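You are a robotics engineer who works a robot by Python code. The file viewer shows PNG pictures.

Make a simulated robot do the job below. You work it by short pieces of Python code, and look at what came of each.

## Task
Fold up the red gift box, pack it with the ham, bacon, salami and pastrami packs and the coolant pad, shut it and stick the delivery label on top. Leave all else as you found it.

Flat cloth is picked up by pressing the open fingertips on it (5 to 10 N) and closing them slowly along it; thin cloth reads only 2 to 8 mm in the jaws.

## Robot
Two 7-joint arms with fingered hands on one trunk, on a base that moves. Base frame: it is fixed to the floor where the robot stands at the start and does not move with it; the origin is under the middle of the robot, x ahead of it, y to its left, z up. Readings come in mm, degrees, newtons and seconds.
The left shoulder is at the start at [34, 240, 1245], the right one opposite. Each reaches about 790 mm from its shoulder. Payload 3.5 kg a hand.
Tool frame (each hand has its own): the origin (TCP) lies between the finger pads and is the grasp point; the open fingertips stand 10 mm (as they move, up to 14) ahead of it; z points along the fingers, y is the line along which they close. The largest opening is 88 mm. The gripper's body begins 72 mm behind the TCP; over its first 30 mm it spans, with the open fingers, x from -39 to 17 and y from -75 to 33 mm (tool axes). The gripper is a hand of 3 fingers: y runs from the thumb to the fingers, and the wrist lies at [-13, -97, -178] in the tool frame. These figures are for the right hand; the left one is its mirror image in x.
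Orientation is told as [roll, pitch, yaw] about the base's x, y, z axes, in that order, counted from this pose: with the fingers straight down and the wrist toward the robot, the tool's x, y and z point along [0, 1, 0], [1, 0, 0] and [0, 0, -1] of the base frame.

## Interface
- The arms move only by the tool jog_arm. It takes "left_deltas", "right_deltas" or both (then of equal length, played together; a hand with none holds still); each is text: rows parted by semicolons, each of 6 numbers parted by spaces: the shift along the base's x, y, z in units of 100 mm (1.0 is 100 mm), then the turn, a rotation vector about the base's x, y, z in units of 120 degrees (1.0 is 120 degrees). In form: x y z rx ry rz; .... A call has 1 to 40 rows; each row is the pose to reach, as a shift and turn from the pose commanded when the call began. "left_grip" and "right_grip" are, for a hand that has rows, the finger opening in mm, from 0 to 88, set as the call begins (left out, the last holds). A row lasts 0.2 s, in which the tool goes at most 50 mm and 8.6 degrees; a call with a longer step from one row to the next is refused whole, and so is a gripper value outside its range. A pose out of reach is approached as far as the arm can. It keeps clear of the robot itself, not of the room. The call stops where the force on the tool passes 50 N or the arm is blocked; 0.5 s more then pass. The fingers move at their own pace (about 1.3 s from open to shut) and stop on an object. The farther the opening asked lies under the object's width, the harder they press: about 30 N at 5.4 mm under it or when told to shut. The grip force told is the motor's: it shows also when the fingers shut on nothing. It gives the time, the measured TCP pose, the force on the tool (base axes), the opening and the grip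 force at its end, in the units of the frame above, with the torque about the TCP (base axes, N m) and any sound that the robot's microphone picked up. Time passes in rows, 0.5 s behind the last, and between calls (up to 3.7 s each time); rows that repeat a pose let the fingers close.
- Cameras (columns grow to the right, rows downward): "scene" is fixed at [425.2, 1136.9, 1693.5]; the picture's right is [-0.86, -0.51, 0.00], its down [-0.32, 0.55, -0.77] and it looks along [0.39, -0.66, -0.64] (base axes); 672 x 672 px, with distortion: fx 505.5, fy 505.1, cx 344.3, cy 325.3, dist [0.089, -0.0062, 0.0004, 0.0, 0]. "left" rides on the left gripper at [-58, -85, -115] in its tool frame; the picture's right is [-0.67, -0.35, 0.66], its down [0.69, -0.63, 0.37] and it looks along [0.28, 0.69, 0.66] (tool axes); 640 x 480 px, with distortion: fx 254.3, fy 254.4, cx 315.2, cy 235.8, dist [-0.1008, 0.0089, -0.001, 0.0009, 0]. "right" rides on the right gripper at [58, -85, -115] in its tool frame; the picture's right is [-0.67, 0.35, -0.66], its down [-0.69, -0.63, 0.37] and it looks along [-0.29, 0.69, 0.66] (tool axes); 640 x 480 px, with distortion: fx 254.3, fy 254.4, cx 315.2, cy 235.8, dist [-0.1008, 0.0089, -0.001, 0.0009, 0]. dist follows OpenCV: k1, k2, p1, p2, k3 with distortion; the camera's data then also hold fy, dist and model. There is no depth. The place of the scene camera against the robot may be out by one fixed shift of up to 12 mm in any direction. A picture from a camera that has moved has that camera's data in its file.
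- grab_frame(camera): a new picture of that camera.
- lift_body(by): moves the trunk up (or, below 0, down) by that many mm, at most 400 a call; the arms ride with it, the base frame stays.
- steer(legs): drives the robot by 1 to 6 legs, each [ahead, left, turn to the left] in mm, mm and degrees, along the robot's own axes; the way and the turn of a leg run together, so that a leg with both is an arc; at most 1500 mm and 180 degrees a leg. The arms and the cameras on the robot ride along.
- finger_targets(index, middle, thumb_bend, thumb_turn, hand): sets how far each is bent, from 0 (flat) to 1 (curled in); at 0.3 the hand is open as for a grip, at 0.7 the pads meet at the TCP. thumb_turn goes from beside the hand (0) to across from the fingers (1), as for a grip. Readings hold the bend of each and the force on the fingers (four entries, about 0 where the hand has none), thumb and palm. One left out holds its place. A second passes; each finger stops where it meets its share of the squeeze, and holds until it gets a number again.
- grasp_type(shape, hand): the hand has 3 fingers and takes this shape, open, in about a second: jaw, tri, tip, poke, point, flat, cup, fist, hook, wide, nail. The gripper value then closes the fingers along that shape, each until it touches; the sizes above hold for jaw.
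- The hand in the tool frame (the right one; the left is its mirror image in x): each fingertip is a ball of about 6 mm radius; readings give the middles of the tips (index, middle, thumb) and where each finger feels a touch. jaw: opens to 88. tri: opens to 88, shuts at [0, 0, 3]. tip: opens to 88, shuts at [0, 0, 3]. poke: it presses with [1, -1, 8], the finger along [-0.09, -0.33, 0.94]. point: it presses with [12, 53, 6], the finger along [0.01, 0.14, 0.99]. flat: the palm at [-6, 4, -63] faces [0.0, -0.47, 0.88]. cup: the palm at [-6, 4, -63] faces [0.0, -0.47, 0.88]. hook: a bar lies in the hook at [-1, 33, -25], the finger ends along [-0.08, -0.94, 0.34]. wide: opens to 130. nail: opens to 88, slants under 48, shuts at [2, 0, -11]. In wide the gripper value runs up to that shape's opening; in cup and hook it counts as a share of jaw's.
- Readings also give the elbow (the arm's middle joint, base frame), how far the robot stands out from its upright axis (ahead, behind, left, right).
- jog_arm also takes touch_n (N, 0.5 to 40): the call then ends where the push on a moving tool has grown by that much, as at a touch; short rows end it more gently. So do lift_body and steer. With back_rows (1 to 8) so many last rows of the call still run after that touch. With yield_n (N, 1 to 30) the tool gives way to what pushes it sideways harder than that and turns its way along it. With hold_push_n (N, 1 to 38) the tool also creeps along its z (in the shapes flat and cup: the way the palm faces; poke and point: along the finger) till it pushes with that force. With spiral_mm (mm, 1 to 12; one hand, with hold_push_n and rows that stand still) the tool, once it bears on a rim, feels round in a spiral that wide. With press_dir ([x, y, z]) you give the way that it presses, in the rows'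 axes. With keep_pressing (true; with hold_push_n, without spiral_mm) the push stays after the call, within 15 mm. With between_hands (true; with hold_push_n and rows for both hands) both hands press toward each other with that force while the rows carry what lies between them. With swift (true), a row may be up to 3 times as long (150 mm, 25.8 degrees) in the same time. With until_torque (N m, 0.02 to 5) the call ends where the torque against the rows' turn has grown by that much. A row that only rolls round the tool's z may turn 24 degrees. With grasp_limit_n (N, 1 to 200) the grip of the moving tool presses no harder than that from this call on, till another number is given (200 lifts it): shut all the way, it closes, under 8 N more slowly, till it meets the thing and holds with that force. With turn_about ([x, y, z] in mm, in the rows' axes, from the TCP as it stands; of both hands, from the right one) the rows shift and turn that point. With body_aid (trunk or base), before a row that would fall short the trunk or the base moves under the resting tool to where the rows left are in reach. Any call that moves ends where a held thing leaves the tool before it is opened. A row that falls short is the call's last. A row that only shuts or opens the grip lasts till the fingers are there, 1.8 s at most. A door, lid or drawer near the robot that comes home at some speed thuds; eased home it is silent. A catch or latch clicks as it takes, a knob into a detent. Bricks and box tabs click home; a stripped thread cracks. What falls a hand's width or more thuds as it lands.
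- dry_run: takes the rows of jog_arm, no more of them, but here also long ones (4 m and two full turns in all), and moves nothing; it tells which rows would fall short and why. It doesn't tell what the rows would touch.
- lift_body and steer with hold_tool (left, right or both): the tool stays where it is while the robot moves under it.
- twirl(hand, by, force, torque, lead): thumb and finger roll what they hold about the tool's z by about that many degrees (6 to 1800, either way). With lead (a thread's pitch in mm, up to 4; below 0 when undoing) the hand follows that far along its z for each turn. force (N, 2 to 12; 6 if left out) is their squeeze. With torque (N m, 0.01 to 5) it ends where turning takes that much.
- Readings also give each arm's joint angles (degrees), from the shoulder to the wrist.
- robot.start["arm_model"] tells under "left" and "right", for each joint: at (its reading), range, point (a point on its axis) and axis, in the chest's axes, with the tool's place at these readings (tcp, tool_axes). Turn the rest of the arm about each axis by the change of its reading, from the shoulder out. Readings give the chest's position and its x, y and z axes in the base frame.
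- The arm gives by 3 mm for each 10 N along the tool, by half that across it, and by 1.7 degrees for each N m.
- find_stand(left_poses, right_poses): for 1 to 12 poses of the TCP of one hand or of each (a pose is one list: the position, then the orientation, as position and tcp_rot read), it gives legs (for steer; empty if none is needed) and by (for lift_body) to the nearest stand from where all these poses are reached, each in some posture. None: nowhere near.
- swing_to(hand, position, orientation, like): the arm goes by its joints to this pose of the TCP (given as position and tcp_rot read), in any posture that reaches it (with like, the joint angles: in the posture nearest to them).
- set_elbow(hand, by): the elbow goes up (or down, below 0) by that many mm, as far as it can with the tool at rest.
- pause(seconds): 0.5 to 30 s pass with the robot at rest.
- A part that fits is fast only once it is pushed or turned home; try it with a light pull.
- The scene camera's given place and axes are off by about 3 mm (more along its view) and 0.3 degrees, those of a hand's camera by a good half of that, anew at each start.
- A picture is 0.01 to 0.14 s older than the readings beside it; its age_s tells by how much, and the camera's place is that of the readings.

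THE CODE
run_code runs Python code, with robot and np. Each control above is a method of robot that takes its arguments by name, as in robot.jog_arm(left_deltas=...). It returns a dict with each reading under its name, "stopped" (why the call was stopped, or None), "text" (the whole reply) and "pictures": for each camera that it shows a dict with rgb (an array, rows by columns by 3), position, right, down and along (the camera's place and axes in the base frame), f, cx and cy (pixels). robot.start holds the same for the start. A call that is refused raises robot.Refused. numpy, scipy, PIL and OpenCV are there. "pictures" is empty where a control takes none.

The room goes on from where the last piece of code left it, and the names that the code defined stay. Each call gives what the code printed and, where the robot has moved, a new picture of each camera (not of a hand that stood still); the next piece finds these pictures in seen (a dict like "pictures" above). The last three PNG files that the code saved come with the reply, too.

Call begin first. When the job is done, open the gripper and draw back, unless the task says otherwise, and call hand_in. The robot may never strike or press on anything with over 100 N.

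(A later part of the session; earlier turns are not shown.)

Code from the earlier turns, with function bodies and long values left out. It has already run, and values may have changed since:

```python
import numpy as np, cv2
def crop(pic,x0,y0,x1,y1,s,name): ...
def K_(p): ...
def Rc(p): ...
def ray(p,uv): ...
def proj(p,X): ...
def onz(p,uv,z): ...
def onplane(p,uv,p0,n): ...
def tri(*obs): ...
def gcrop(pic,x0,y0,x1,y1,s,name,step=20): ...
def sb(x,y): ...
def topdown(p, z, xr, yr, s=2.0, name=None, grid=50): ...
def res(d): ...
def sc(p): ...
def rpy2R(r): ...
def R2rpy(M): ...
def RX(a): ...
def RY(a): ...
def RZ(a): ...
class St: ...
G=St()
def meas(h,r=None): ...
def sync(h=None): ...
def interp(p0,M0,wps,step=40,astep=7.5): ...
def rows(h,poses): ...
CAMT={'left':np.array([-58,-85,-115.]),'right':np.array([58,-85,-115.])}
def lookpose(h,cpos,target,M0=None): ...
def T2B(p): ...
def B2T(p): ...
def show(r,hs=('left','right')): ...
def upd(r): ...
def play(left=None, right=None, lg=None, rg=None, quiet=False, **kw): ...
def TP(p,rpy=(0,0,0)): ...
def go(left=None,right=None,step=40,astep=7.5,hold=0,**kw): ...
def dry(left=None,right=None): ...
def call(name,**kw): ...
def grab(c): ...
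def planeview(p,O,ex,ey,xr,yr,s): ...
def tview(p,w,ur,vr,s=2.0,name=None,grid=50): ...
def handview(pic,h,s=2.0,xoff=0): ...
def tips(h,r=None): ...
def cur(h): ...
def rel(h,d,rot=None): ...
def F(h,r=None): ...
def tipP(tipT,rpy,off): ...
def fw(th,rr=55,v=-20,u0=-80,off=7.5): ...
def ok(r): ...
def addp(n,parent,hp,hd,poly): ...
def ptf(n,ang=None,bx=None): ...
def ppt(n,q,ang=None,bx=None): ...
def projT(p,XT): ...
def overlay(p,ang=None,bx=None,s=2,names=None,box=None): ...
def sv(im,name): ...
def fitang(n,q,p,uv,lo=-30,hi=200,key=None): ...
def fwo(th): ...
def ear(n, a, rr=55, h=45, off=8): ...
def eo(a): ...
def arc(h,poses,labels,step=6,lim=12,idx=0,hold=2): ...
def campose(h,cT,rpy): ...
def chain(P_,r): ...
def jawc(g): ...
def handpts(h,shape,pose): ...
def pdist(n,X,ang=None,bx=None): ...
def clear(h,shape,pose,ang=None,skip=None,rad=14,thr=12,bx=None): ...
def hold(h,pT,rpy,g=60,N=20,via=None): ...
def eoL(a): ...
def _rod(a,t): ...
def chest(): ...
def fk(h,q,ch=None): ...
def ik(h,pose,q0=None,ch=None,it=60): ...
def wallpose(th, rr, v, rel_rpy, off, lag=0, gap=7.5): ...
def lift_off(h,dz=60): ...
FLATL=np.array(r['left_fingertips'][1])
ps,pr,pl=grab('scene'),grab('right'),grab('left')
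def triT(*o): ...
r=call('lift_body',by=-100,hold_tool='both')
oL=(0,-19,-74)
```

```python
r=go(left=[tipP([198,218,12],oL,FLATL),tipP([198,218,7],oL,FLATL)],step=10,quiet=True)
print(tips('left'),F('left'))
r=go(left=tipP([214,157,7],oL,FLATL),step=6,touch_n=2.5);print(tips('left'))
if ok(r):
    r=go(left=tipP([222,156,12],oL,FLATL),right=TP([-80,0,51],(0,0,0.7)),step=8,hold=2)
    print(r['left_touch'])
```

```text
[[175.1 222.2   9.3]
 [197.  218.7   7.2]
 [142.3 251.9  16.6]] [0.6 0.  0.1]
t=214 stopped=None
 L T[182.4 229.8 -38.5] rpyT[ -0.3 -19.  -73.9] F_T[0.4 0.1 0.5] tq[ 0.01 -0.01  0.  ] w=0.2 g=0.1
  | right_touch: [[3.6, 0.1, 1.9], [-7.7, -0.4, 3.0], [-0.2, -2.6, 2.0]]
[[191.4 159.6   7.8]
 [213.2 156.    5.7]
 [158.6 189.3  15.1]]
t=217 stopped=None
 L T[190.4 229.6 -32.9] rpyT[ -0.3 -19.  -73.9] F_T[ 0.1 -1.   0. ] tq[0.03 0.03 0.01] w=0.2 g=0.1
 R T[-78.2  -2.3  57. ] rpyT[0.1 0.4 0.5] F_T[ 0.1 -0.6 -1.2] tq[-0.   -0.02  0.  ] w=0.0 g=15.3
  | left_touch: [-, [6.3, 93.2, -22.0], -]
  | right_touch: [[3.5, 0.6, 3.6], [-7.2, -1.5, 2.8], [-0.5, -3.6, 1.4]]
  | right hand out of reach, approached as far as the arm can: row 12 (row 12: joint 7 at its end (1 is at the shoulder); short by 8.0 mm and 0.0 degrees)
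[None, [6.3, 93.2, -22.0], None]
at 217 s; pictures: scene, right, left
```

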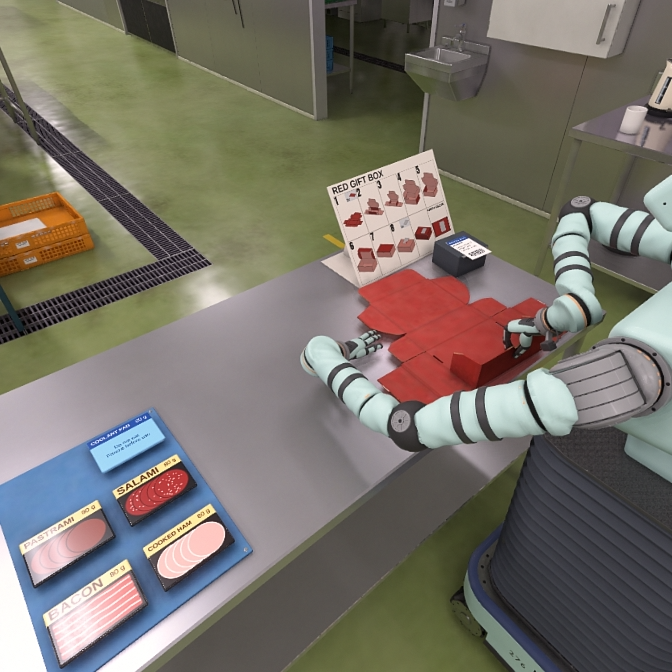

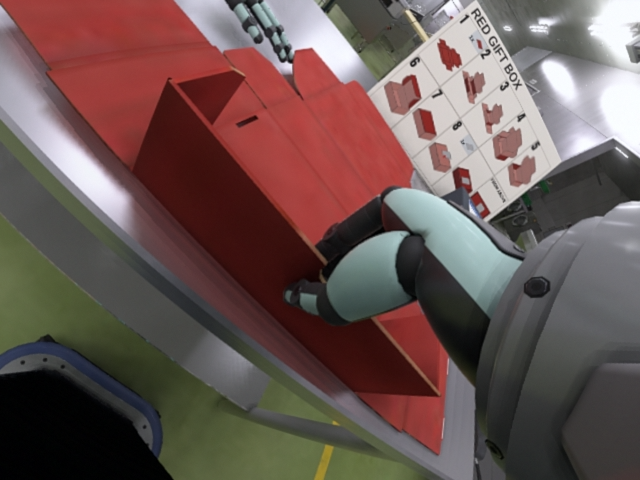

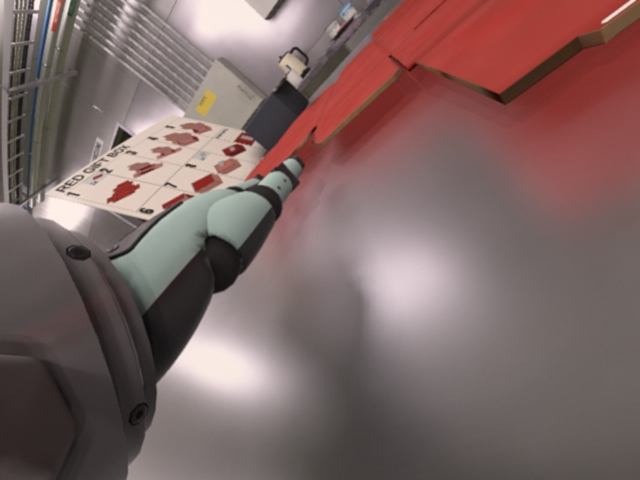

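```python
ps,pr,pl=grab('scene'),grab('right'),grab('left')
gcrop(ps,330,270,450,400,7,'a.png',10);gcrop(pr,200,0,380,120,6,'b.png',10)
print(G.last['right_joint angles'],tips('left'))
```

```text
[92.7, 27.1, -91.2, 135.5, 90.7, -128.1, 173.7] [[199.4 159.4  13.4]
 [221.9 156.7  12. ]
 [166.6 189.1  20.7]]
at 217 s; pictures: a.png, b.png
```

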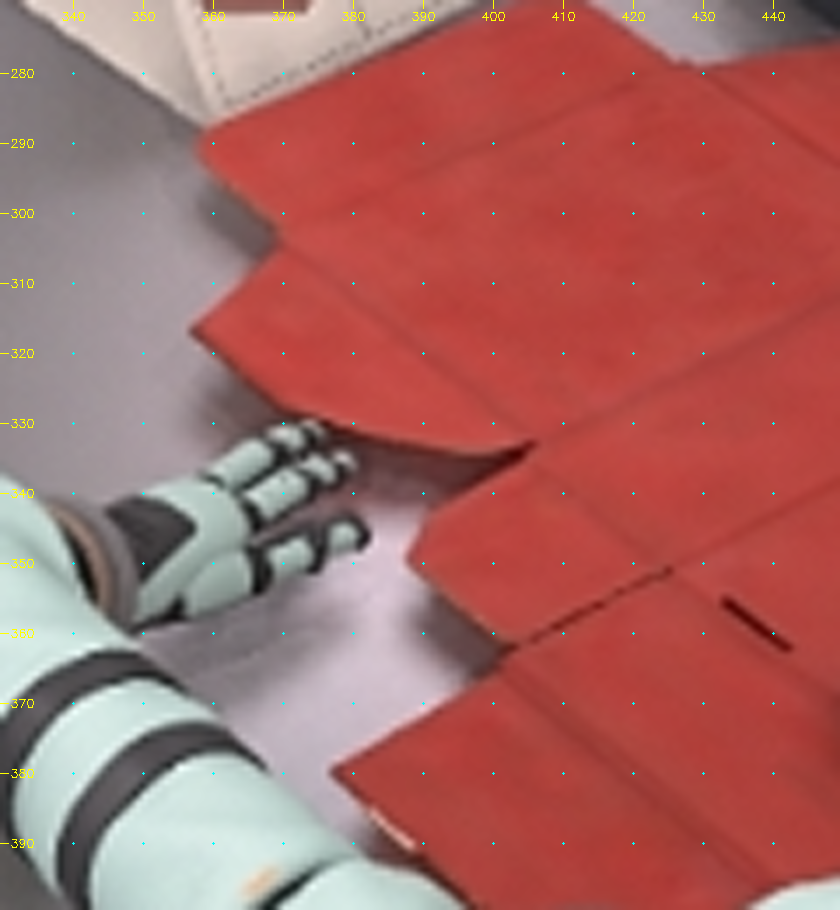

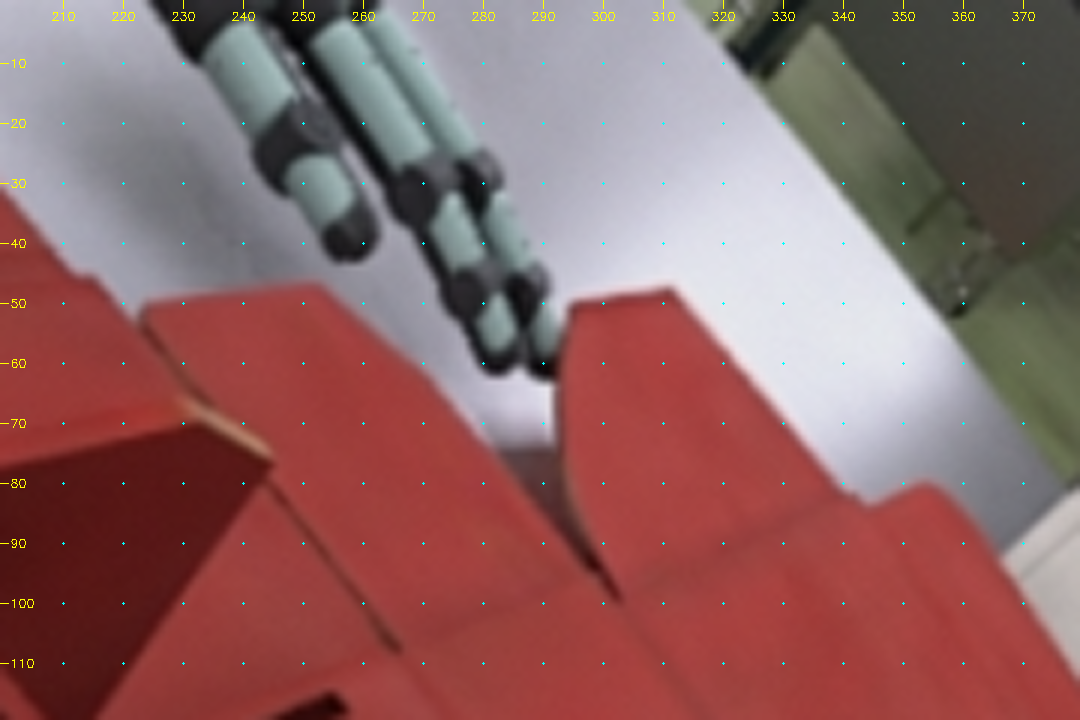

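```python
print('dust far',triT((ps,(357,316.7)),(pr,(311.3,47.5))))
print('dust near',triT((ps,(369,327.5)),(pr,(294.5,50))))
print('ear far',triT((ps,(387.5,349)),(pr,(252,46.5))))
print('notch',triT((ps,(406,333)),(pr,(302.5,99.5))))
print('base BL',triT((ps,(425.5,351)),(pr,(266,108))))
sv(overlay(ps,s=4,box=(330,250,620,450)),'a.png');sv(overlay(pr),'b.png')
```

```text
dust far (array([287.8, 160.8,  22.4]), [1.1, 1.1])
dust near (array([236. , 164.5,  19.2]), [1.8, 1.8])
ear far (array([147.3, 182.7,  16.7]), [1.4, 1.4])
notch (array([164.7,  99.5,  12. ]), [1.2, 1.2])
base BL (array([ 85.4, 111.5,  12.2]), [0.8, 0.8])
at 217 s; pictures: a.png, b.png
```

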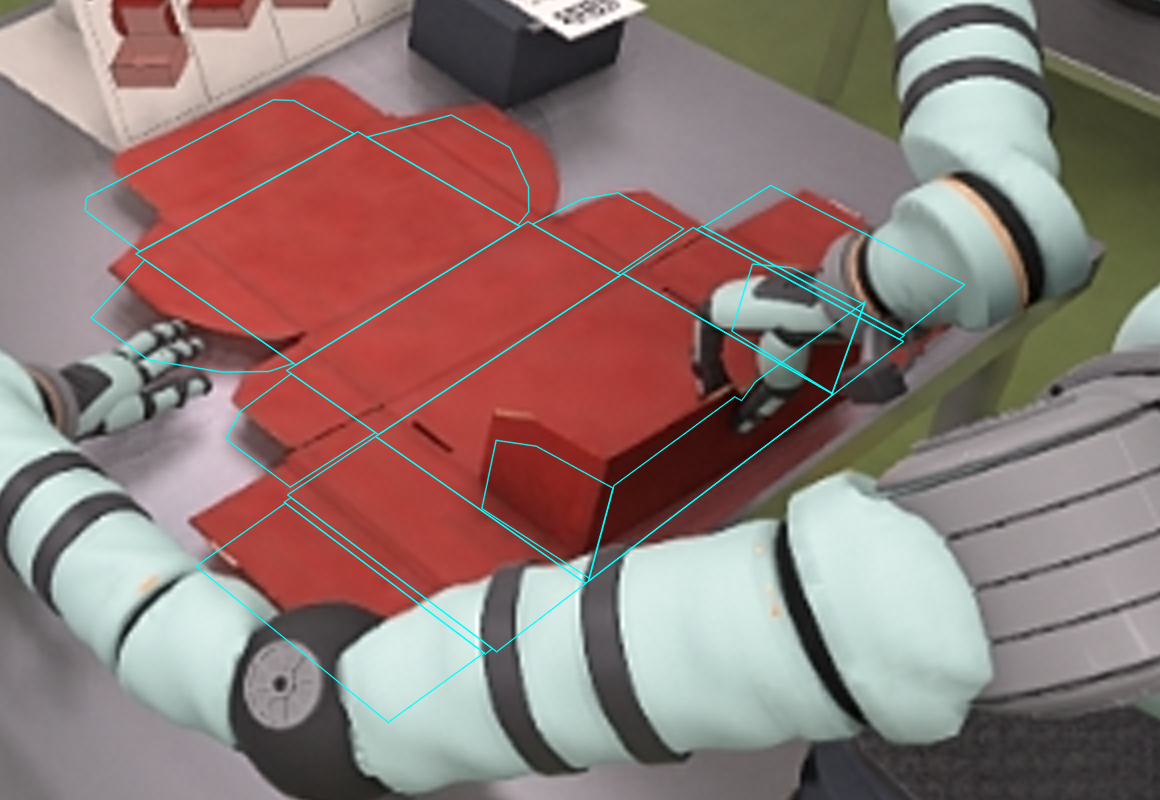

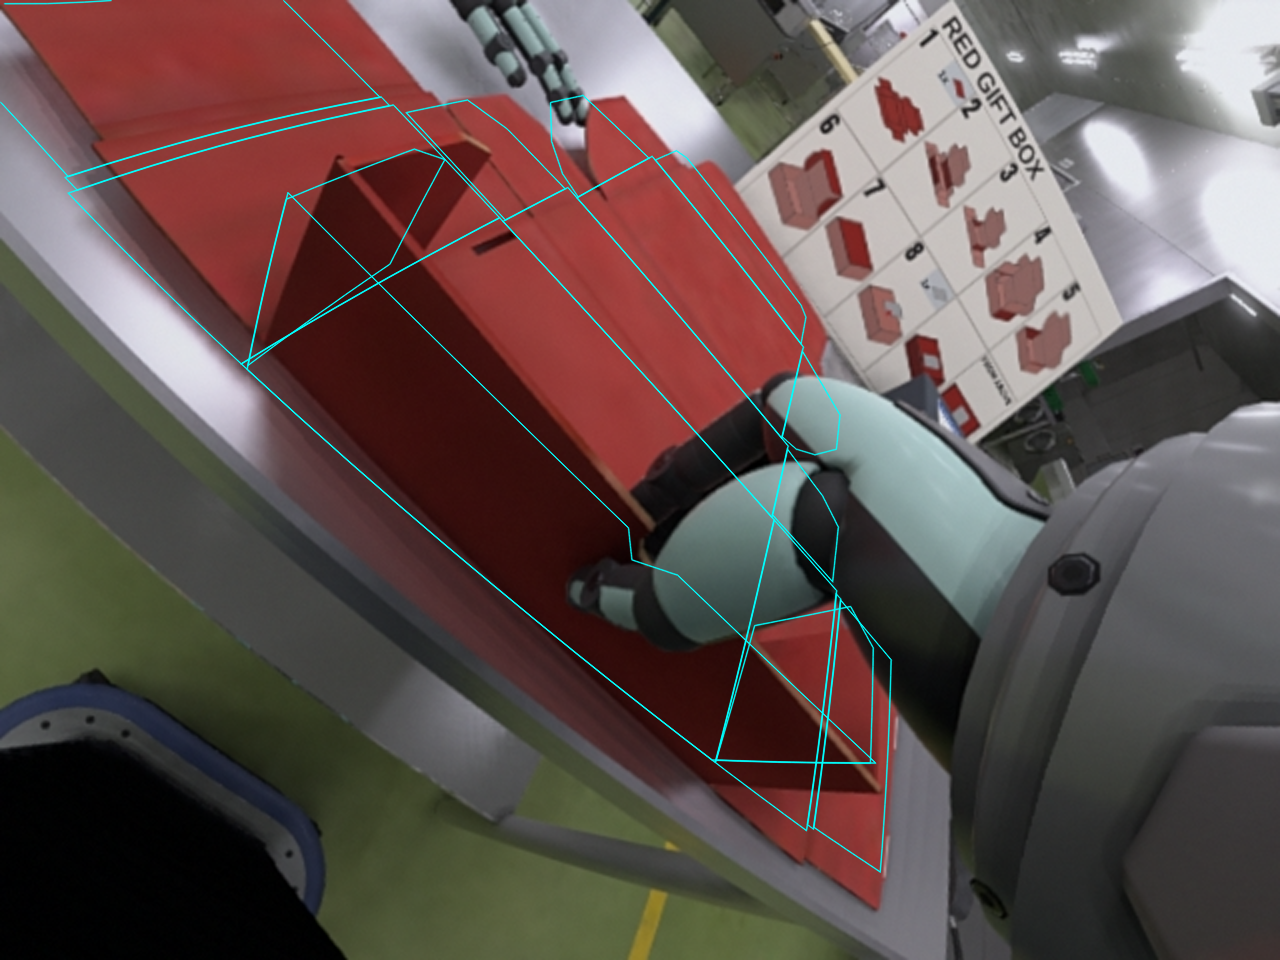

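```python
sync('right')
r=go(left=tipP([222,156,7],oL,FLATL),right=TP([-80,0,140],(0,3,2.5)),step=8,hold=2)
r=call('set_elbow',hand='right',by=-90);print(r['right_joint angles'],B2T(r['right_elbow']))
ps,pr=grab('scene'),grab('right')
gcrop(ps,330,270,450,400,7,'a.png',10);gcrop(pr,200,0,380,140,6,'b.png',10)
```

```text
t=220 stopped=None
 L T[190.4 228.4 -37. ] rpyT[ -0.3 -19.  -73.9] F_T[ 0.2 -0.   0.6] tq[-0.01 -0.    0.01] w=0.2 g=0.0
 R T[-79.3   0.9 139.1] rpyT[-0.2  3.   2.6] F_T[-0.5  0.  -0.5] tq[-0.02  0.02  0.  ] w=0.0 g=14.6
  | right_touch: [[4.1, 0.7, 2.0], [-7.9, -1.3, 3.1], [-0.3, -2.0, 2.6]]
t=221 stopped=None
 R T[-79.7   0.5 139. ] rpyT[-0.2  3.   2.6] F_T[ 1.3 -0.4 -0.1] tq[-0.01  0.02  0.  ] w=0.0 g=15.5
  | right_touch: [[3.9, 0.6, 2.3], [-7.8, -1.7, 2.0], [0.3, -3.2, 1.8]]
[95.1, 30.3, -73.2, 137.7, 113.1, -138.5, 172.3] [ -22.5 -263.9  327.8]
at 221 s; pictures: scene, right, left, a.png, b.png
```

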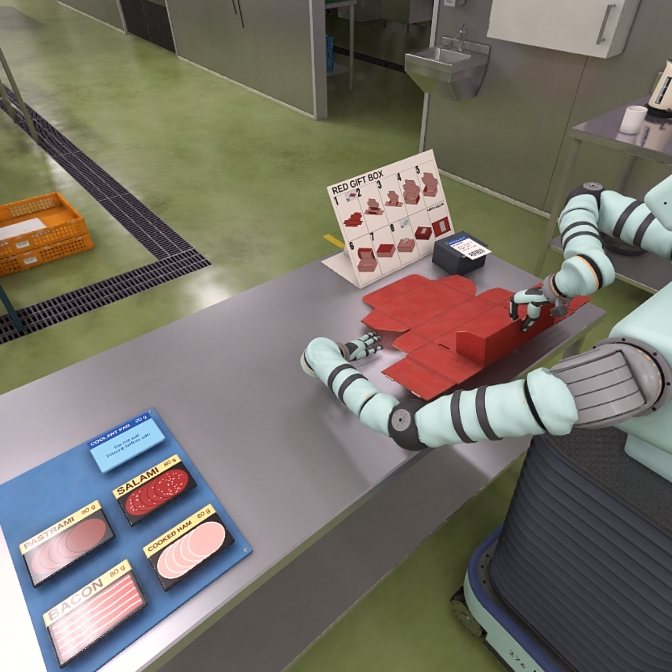

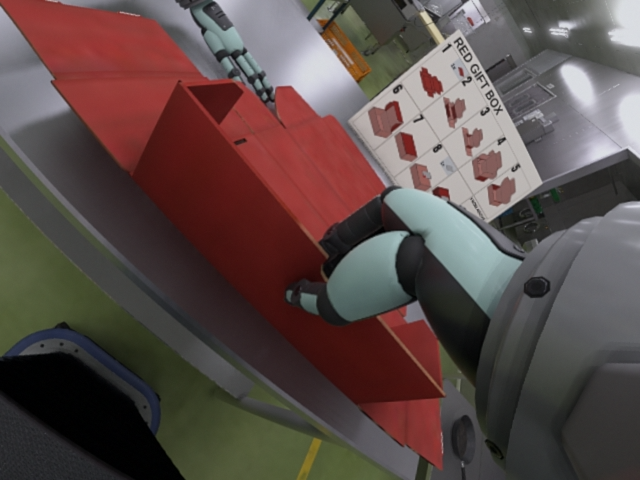

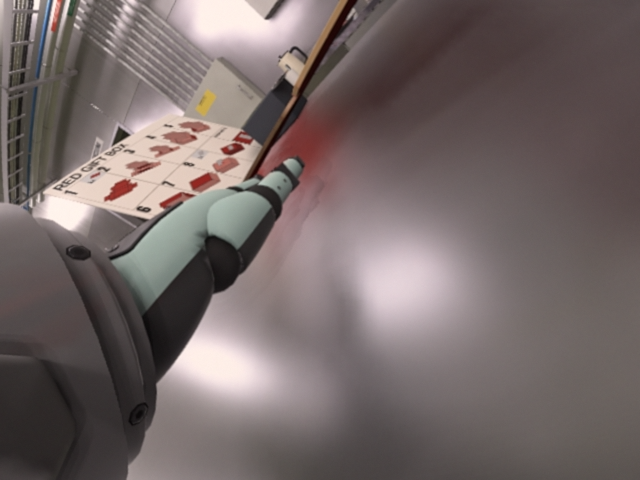

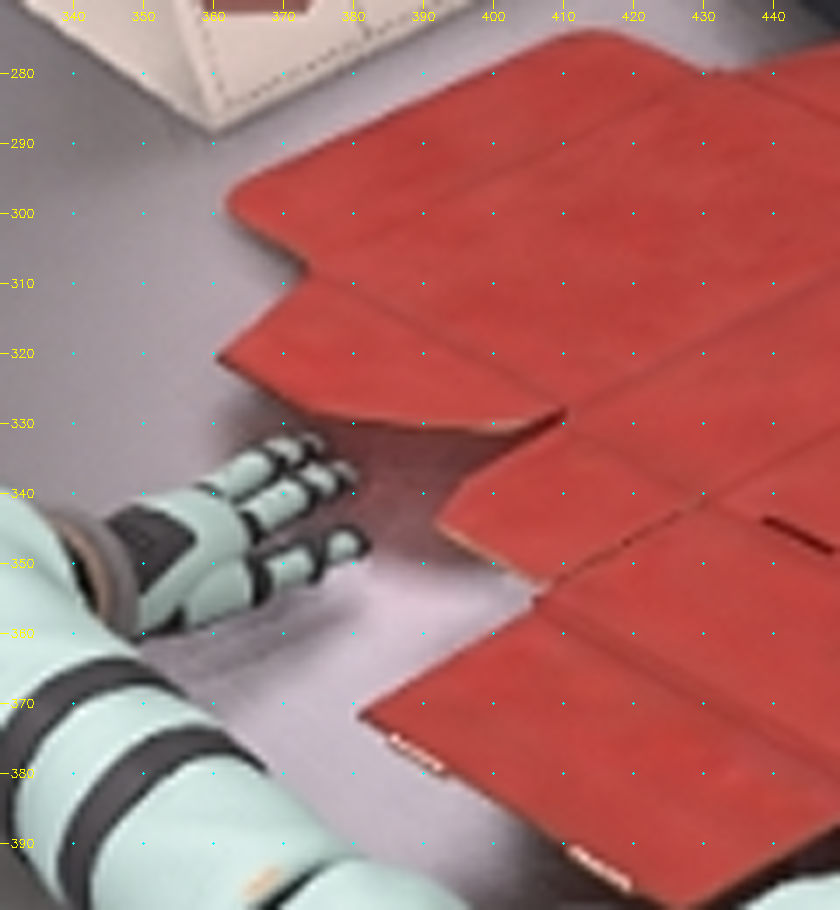

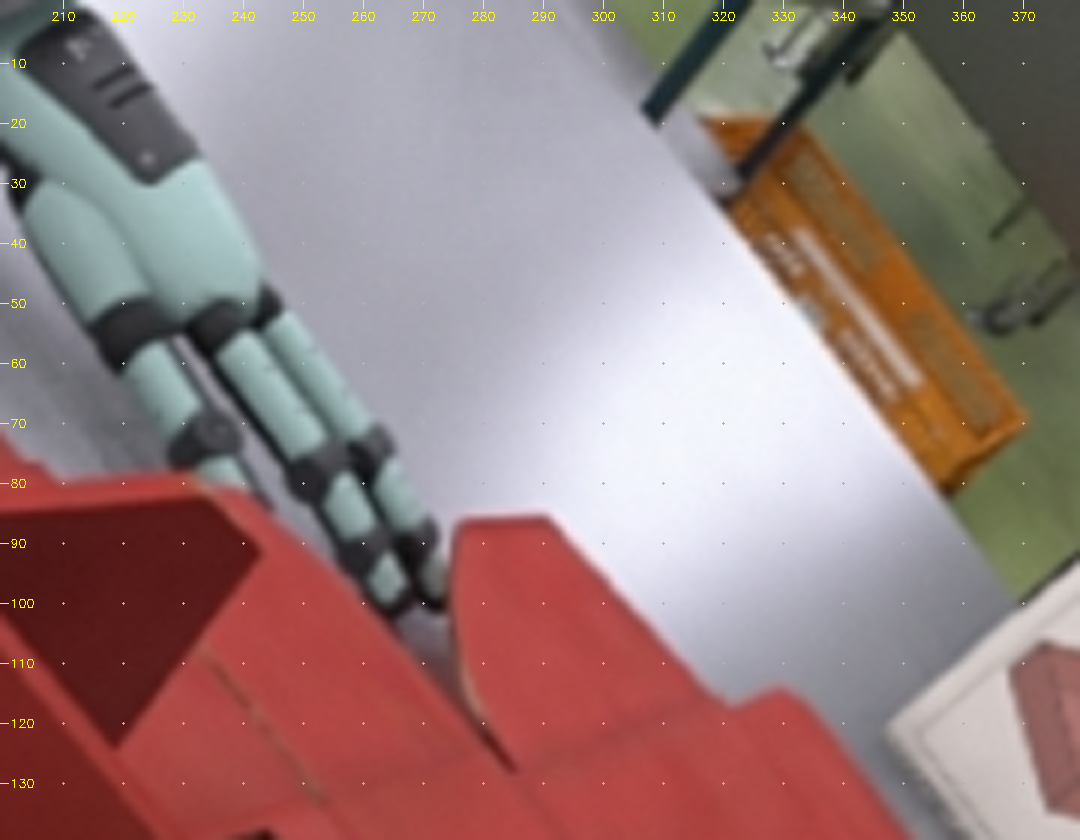

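```python
o2=(0,-33,-78)
p2=tipP([248,132,52],o2,FLATL)
print(clear('left','flat',p2,thr=25).get('table'),ik('left',p2)[1:])
r=go(left=tipP([230,136,6.5],oL,FLATL),step=5,touch_n=2.5);print(r['left_touch'])
r=go(left=[tipP([236,135,28],(0,-26,-76),FLATL),p2],step=5,astep=2,hold=2);print(r['left_touch'],tips('left'))
r=go(right=TP([-80,0,58],(0,0,4)),step=8,hold=2);print(r['left_touch'])
```

```text
(25, (62, -95, -125)) (np.float64(0.727123357291485), array([-56.1, 306.7, 199.6]), array([199.9, 371.7,  86.5]))
t=222 stopped=None
 L T[198.6 209.5 -38.4] rpyT[ -0.3 -19.  -73.9] F_T[ 0.1 -0.2  0. ] tq[-0.01 -0.01 -0.01] w=0.2 g=0.0
  | right_touch: [[3.9, 1.4, 2.1], [-9.0, -1.1, 2.7], [0.1, -2.9, 2.5]]
Traceback (most recent call last):
  File "code38", line 5, in <module>
    r=go(left=tipP([230,136,6.5],oL,FLATL),step=5,touch_n=2.5);print(r['left_touch'])
                                                                     ~^^^^^^^^^^^^^^
KeyError: 'left_touch'
at 222 s; pictures: scene, left
```

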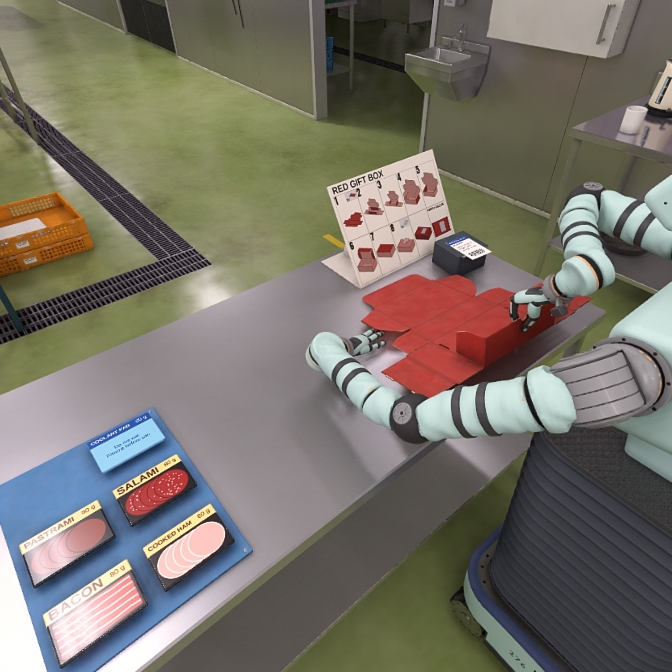

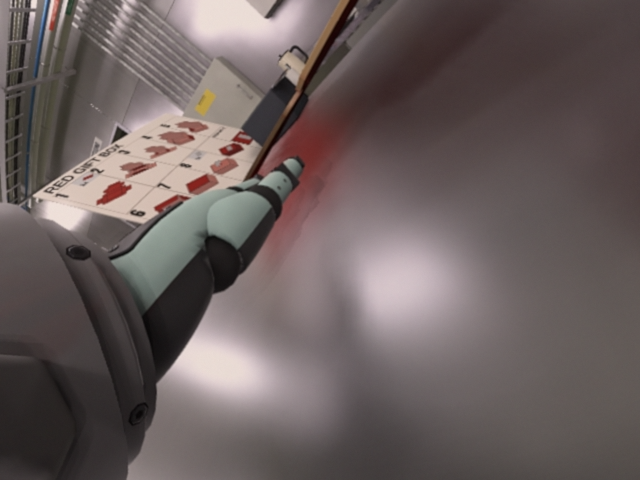

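```python
r=go(left=tipP([238,134,30],(0,-27,-76),FLATL),step=4,astep=2,hold=1);print(tips('left'))
r=go(left=tipP([246,130,48],(0,-32,-78),FLATL),right=TP([-80,0,58],(0,0,4)),step=8,astep=0.6,hold=2);print(tips('left'))
```

```text
t=224 stopped=None
 L T[211.6 200.9 -25.1] rpyT[ -0.4 -27.  -76.1] F_T[-0.4  0.4 -0.3] tq[-0.03 -0.01  0.01] w=0.2 g=0.1
  | right_touch: [[4.1, 1.1, 2.2], [-8.0, -0.8, 3.2], [0.1, -3.0, 2.0]]
[[216.2 137.4  30.5]
 [237.8 133.7  28.8]
 [184.4 169.   32.5]]
t=227 stopped=None
 L T[222.7 193.3 -14.5] rpyT[ -0.4 -32.  -77.9] F_T[ 1.   0.2 -0.7] tq[ 0.03  0.   -0.02] w=80.5 g=0.1
 R T[-80.6  -0.7  58.6] rpyT[0.4 0.2 4.3] F_T[-0.9  0.4  0.3] tq[ 0.02 -0.03 -0.04] w=0.0 g=15.0
  | left_touch: [[-11.4, 71.9, -40.4], -, -]
  | right_touch: [[5.1, 0.5, 3.1], [-8.0, -1.9, 3.1], [0.1, -3.6, 1.3]]
[[225.4 135.9  47.3]
 [245.8 130.2  45.4]
 [193.5 167.3  45.1]]
at 227 s; pictures: scene, right, left
```

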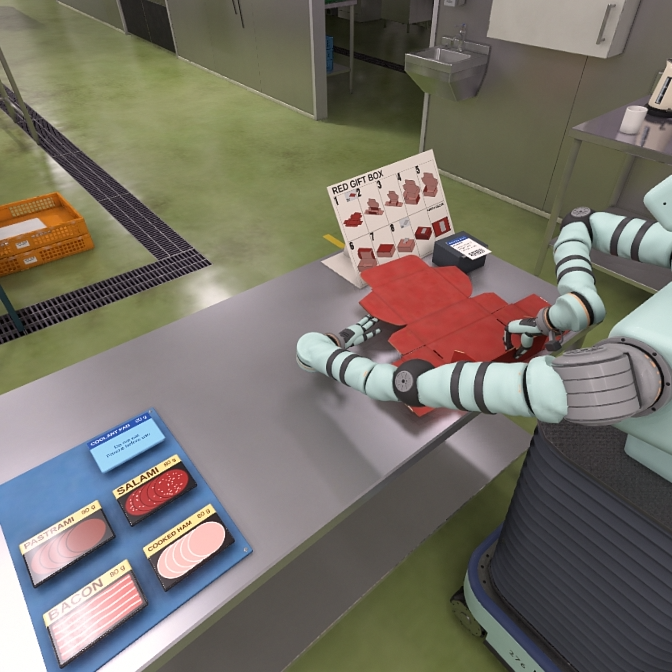

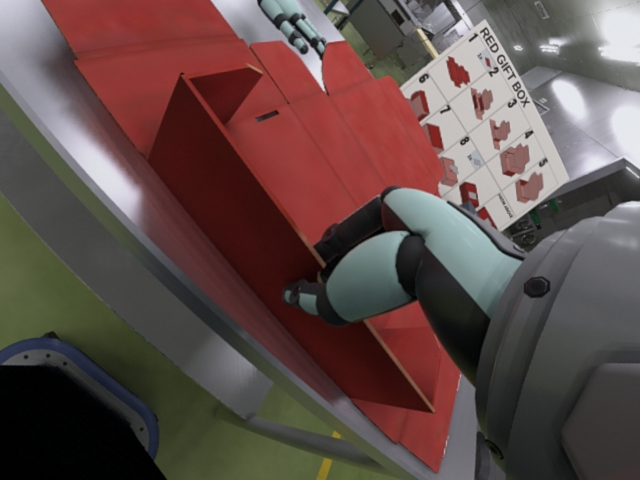

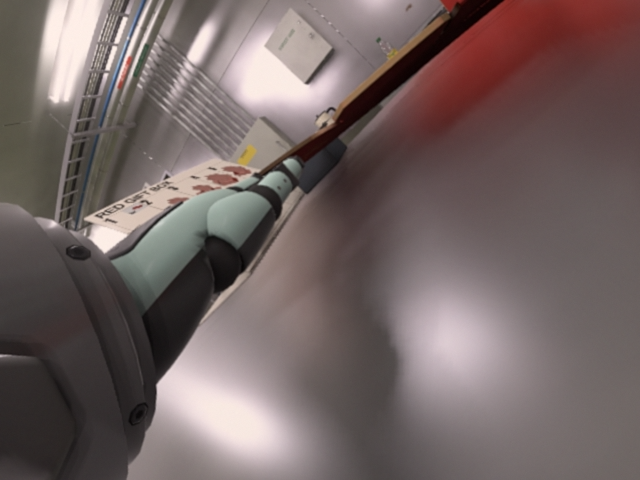

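```python
ps,pr=grab('scene'),grab('right')
gcrop(ps,330,230,570,400,5,'a.png',10);gcrop(pr,220,0,420,140,6,'b.png',10)
```

```text
at 227 s; pictures: a.png, b.png
```

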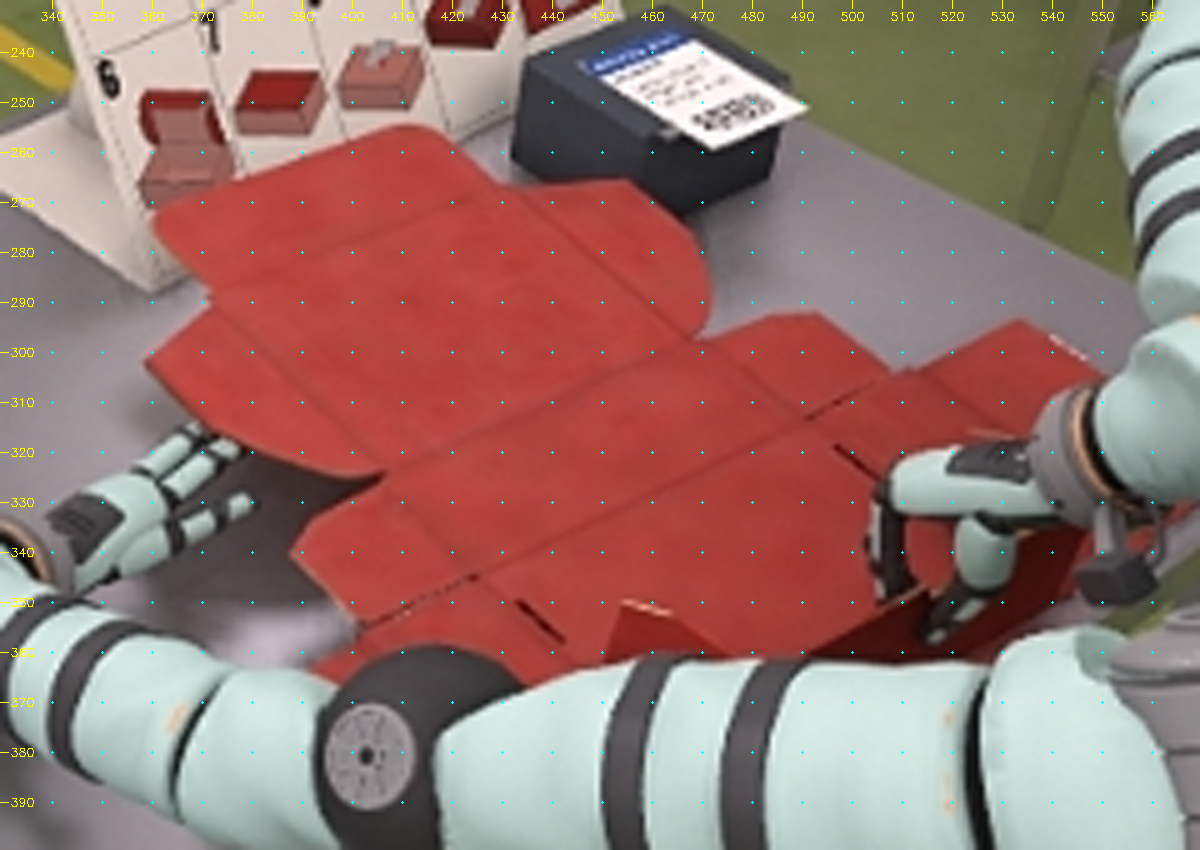

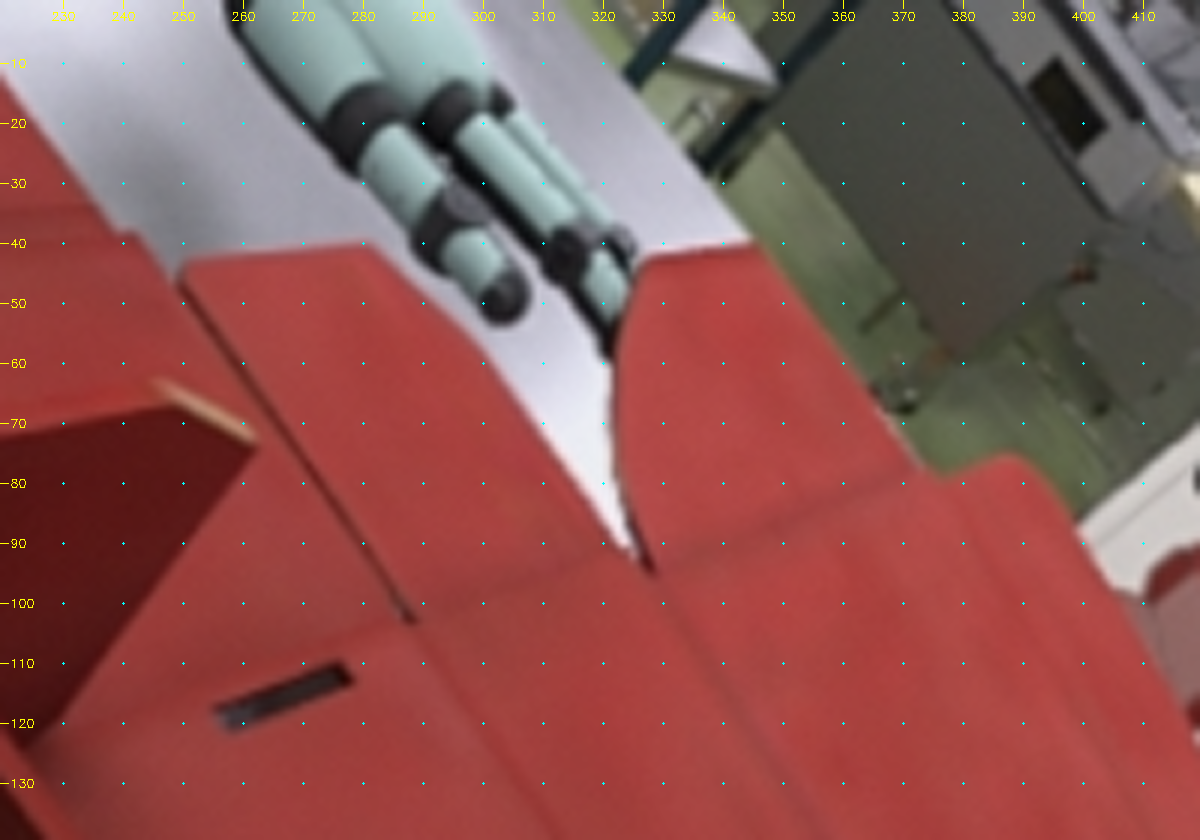

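```python
print('dust far',triT((ps,(358.3,302)),(pr,(345.5,40))))
print('dust near',triT((ps,(370,314.5)),(pr,(326.5,42.5))))
print('ear far',triT((ps,(387.3,340)),(pr,(281,40))))
print('notch',triT((ps,(407,324)),(pr,(328.5,95))))
print('base BL',triT((ps,(425,345)),(pr,(288.5,103))))
print('base BR (w=3)',B2T(onz(ps,(491,313),825)),'dustR far (w=30)',B2T(onz(ps,(455,266),852)))
```

```text
dust far (array([287.2, 157.8,  71.5]), [0.3, 0.3])
dust near (array([236.4, 162.7,  61.7]), [1.5, 1.5])
ear far (array([150.2, 182.9,  45.8]), [0.5, 0.5])
notch (array([164.8,  99.2,  42.9]), [0.6, 0.6])
base BL (array([ 88.3, 113.1,  32.5]), [0.1, 0.1])
base BR (w=3) [  83.1 -147.2    3. ] dustR far (w=30) [ 275.3 -218.5   30. ]
at 227 s; pictures: none, as the robot has not moved
```

```python
r=go(left=tipP([252,124,44],(0,-32,-78),FLATL),right=TP([-80,6,52],(0,0,8)),step=3,astep=1,hold=2)
r=go(right=G.cmd['right'],rg=40,hold=2)
r=go(right=rel('right',[0,0,70]),step=20)
ps,pr=grab('scene'),grab('right')
gcrop(ps,330,230,570,400,5,'a.png',10);print(tips('left'),r['right_joint angles'])
```

```text
t=229 stopped=None
 L T[228.3 187.7 -17.8] rpyT[ -0.2 -31.7 -78. ] F_T[ 0.7  0.  -0.5] tq[0.03 0.03 0.02] w=0.0 g=0.2
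 R T[-81.2   5.7  54.2] rpyT[0.4 0.1 8.2] F_T[ 0.4 -1.   0.3] tq[ 0.02 -0.02 -0.01] w=0.0 g=14.6
  | left_touch: [-, [7.6, 64.9, -49.1], -]
  | right_touch: [[2.1, 1.2, 2.8], [-8.9, -0.9, 3.7], [-2.1, -2.8, 1.6]]
t=231 stopped=None
 R T[-81.5   5.4  52.7] rpyT[0.4 0.1 8.2] F_T[-1.  -0.1 -0.4] tq[-0.   -0.02  0.01] w=38.7 g=0.1
  | left_touch: [-, [7.7, 65.6, -47.5], -]
t=233 stopped=None
 R T[-80.2   5.4 121.9] rpyT[0.4 0.1 8.2] F_T[ 0.6 -0.7  0.4] tq[0.02 0.02 0.01] w=38.7 g=0.0
  | left_touch: [-, [6.4, 66.8, -49.1], -]
[[231.2 129.3  38.8]
 [250.9 125.3  40.6]
 [198.7 161.5  41.5]] [94.8, 30.4, -78.3, 139.5, 100.7, -131.8, 165.2]
at 233 s; pictures: scene, right, left, a.png
```

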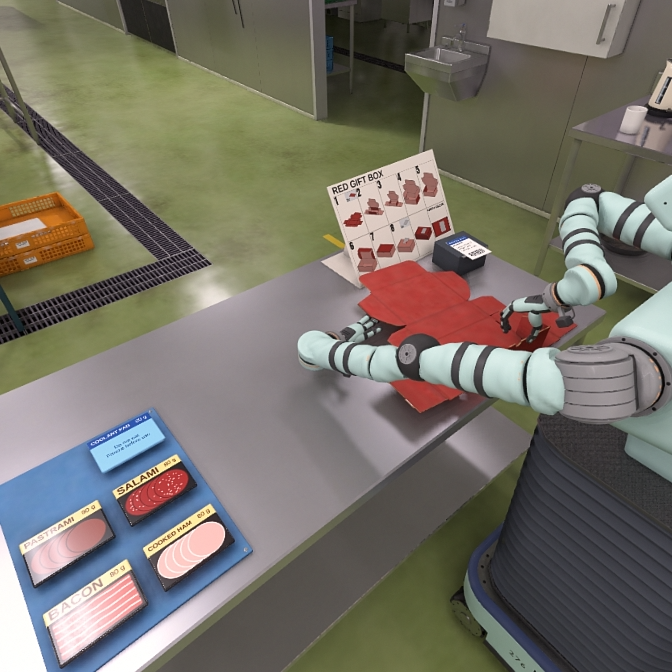

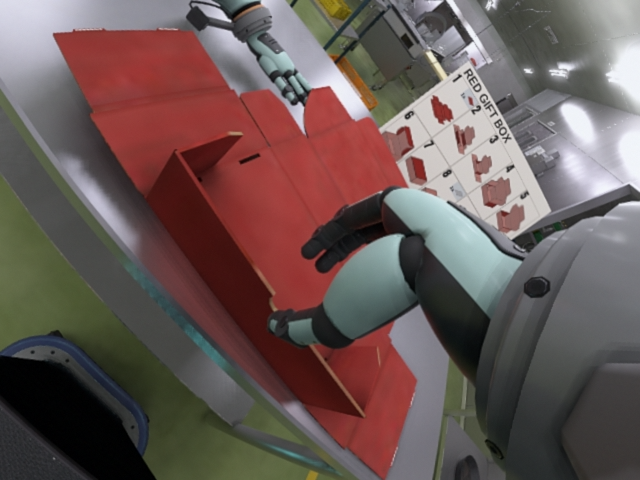

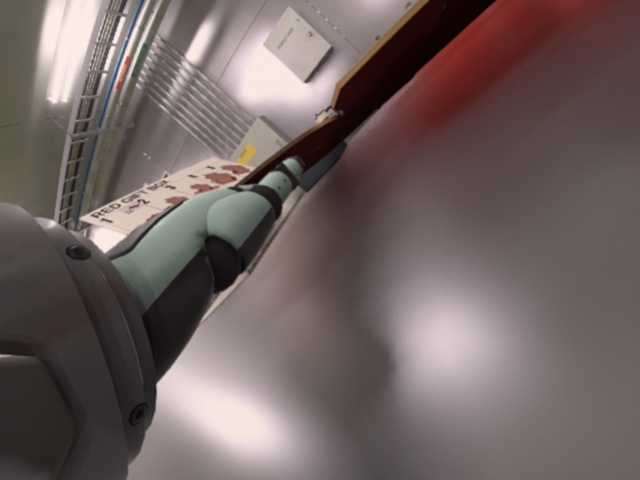

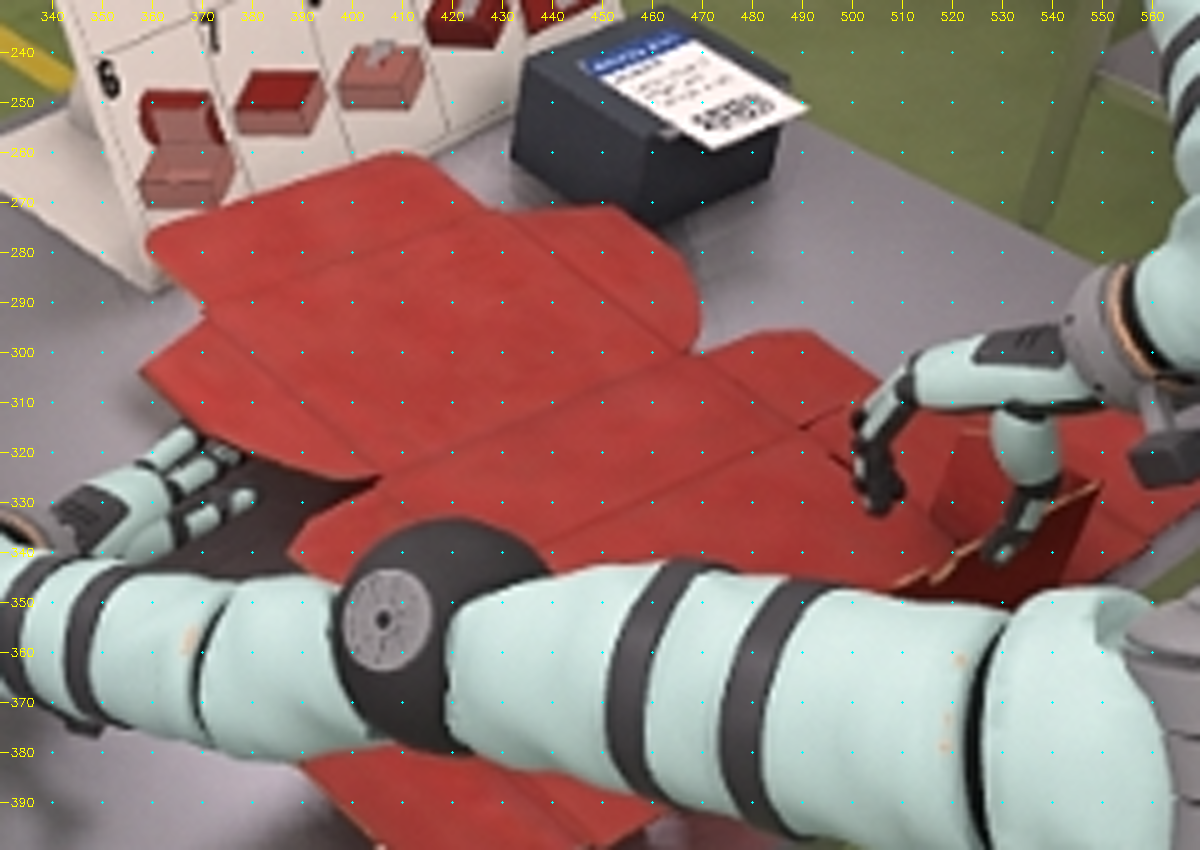

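```python
r=go(right=[TP([-40,0,122],(0,0,30)),TP([-5,-5,100],(0,0,45)),TP([-5,-5,40],(0,0,45))],rg=60,step=25)
r=go(right=rel('right',[0,0,-34]),step=3,touch_n=8)
r=go(right=G.cmd['right'],hold=10,hold_push_n=20,keep_pressing=True)
print(B2T(r['right_elbow']),r['right_joint angles'],tips('right'))
ps,pr=grab('scene'),grab('right')
tview(pr,1,(-130,200),(-160,320),2.5,'a.png');sv(overlay(pr,{'back':15}),'b.png')
```

```text
t=235 stopped=None
 R T[-5.4 -5.1 39.8] rpyT[ 0.2  0.2 45.2] F_T[-0.2 -0.5  0. ] tq[-0.04  0.02 -0.02] w=58.9 g=0.1
  | left_touch: [-, [7.1, 67.1, -51.2], -]
t=238 stopped=stopped in row 12 (right hand): the force on the tool changed by as much as was asked; the commanded pose now lies on the row's line, as far along as the tool got
 R T[-7.3 -4.2 12.7] rpyT[ 0.1 -0.6 45.1] F_T[ 1.  -0.6  4.1] tq[ 0.05 -0.15 -0.02] w=58.4 g=0.1
  | left_touch: [[-13.2, 69.5, -44.9], -, -]
  | right_touch: [-, [-9.9, 35.3, 9.7], -]
t=241 stopped=None
 R T[-6.9 -4.  11.6] rpyT[ 0.2 -0.1 45.1] F_T[-1.6 -1.6 18.7] tq[-0.02  0.13 -0.01] w=56.3 g=2.5
  | left_touch: [[-11.8, 80.7, -22.9], -, -]
  | right_touch: [[8.3, 34.2, 10.4], [-8.4, 32.8, 10.0], [3.3, -38.9, 9.7]]
[-114.9 -364.7  143.1] [52.5, 37.2, -59.7, 123.4, 59.0, -87.5, 67.0] [[ 11.6  21.5   7.7]
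 [ 23.5  12.3   8.4]
 [-31.4 -28.7   8.7]]
at 241 s; pictures: scene, right, a.png, b.png
```

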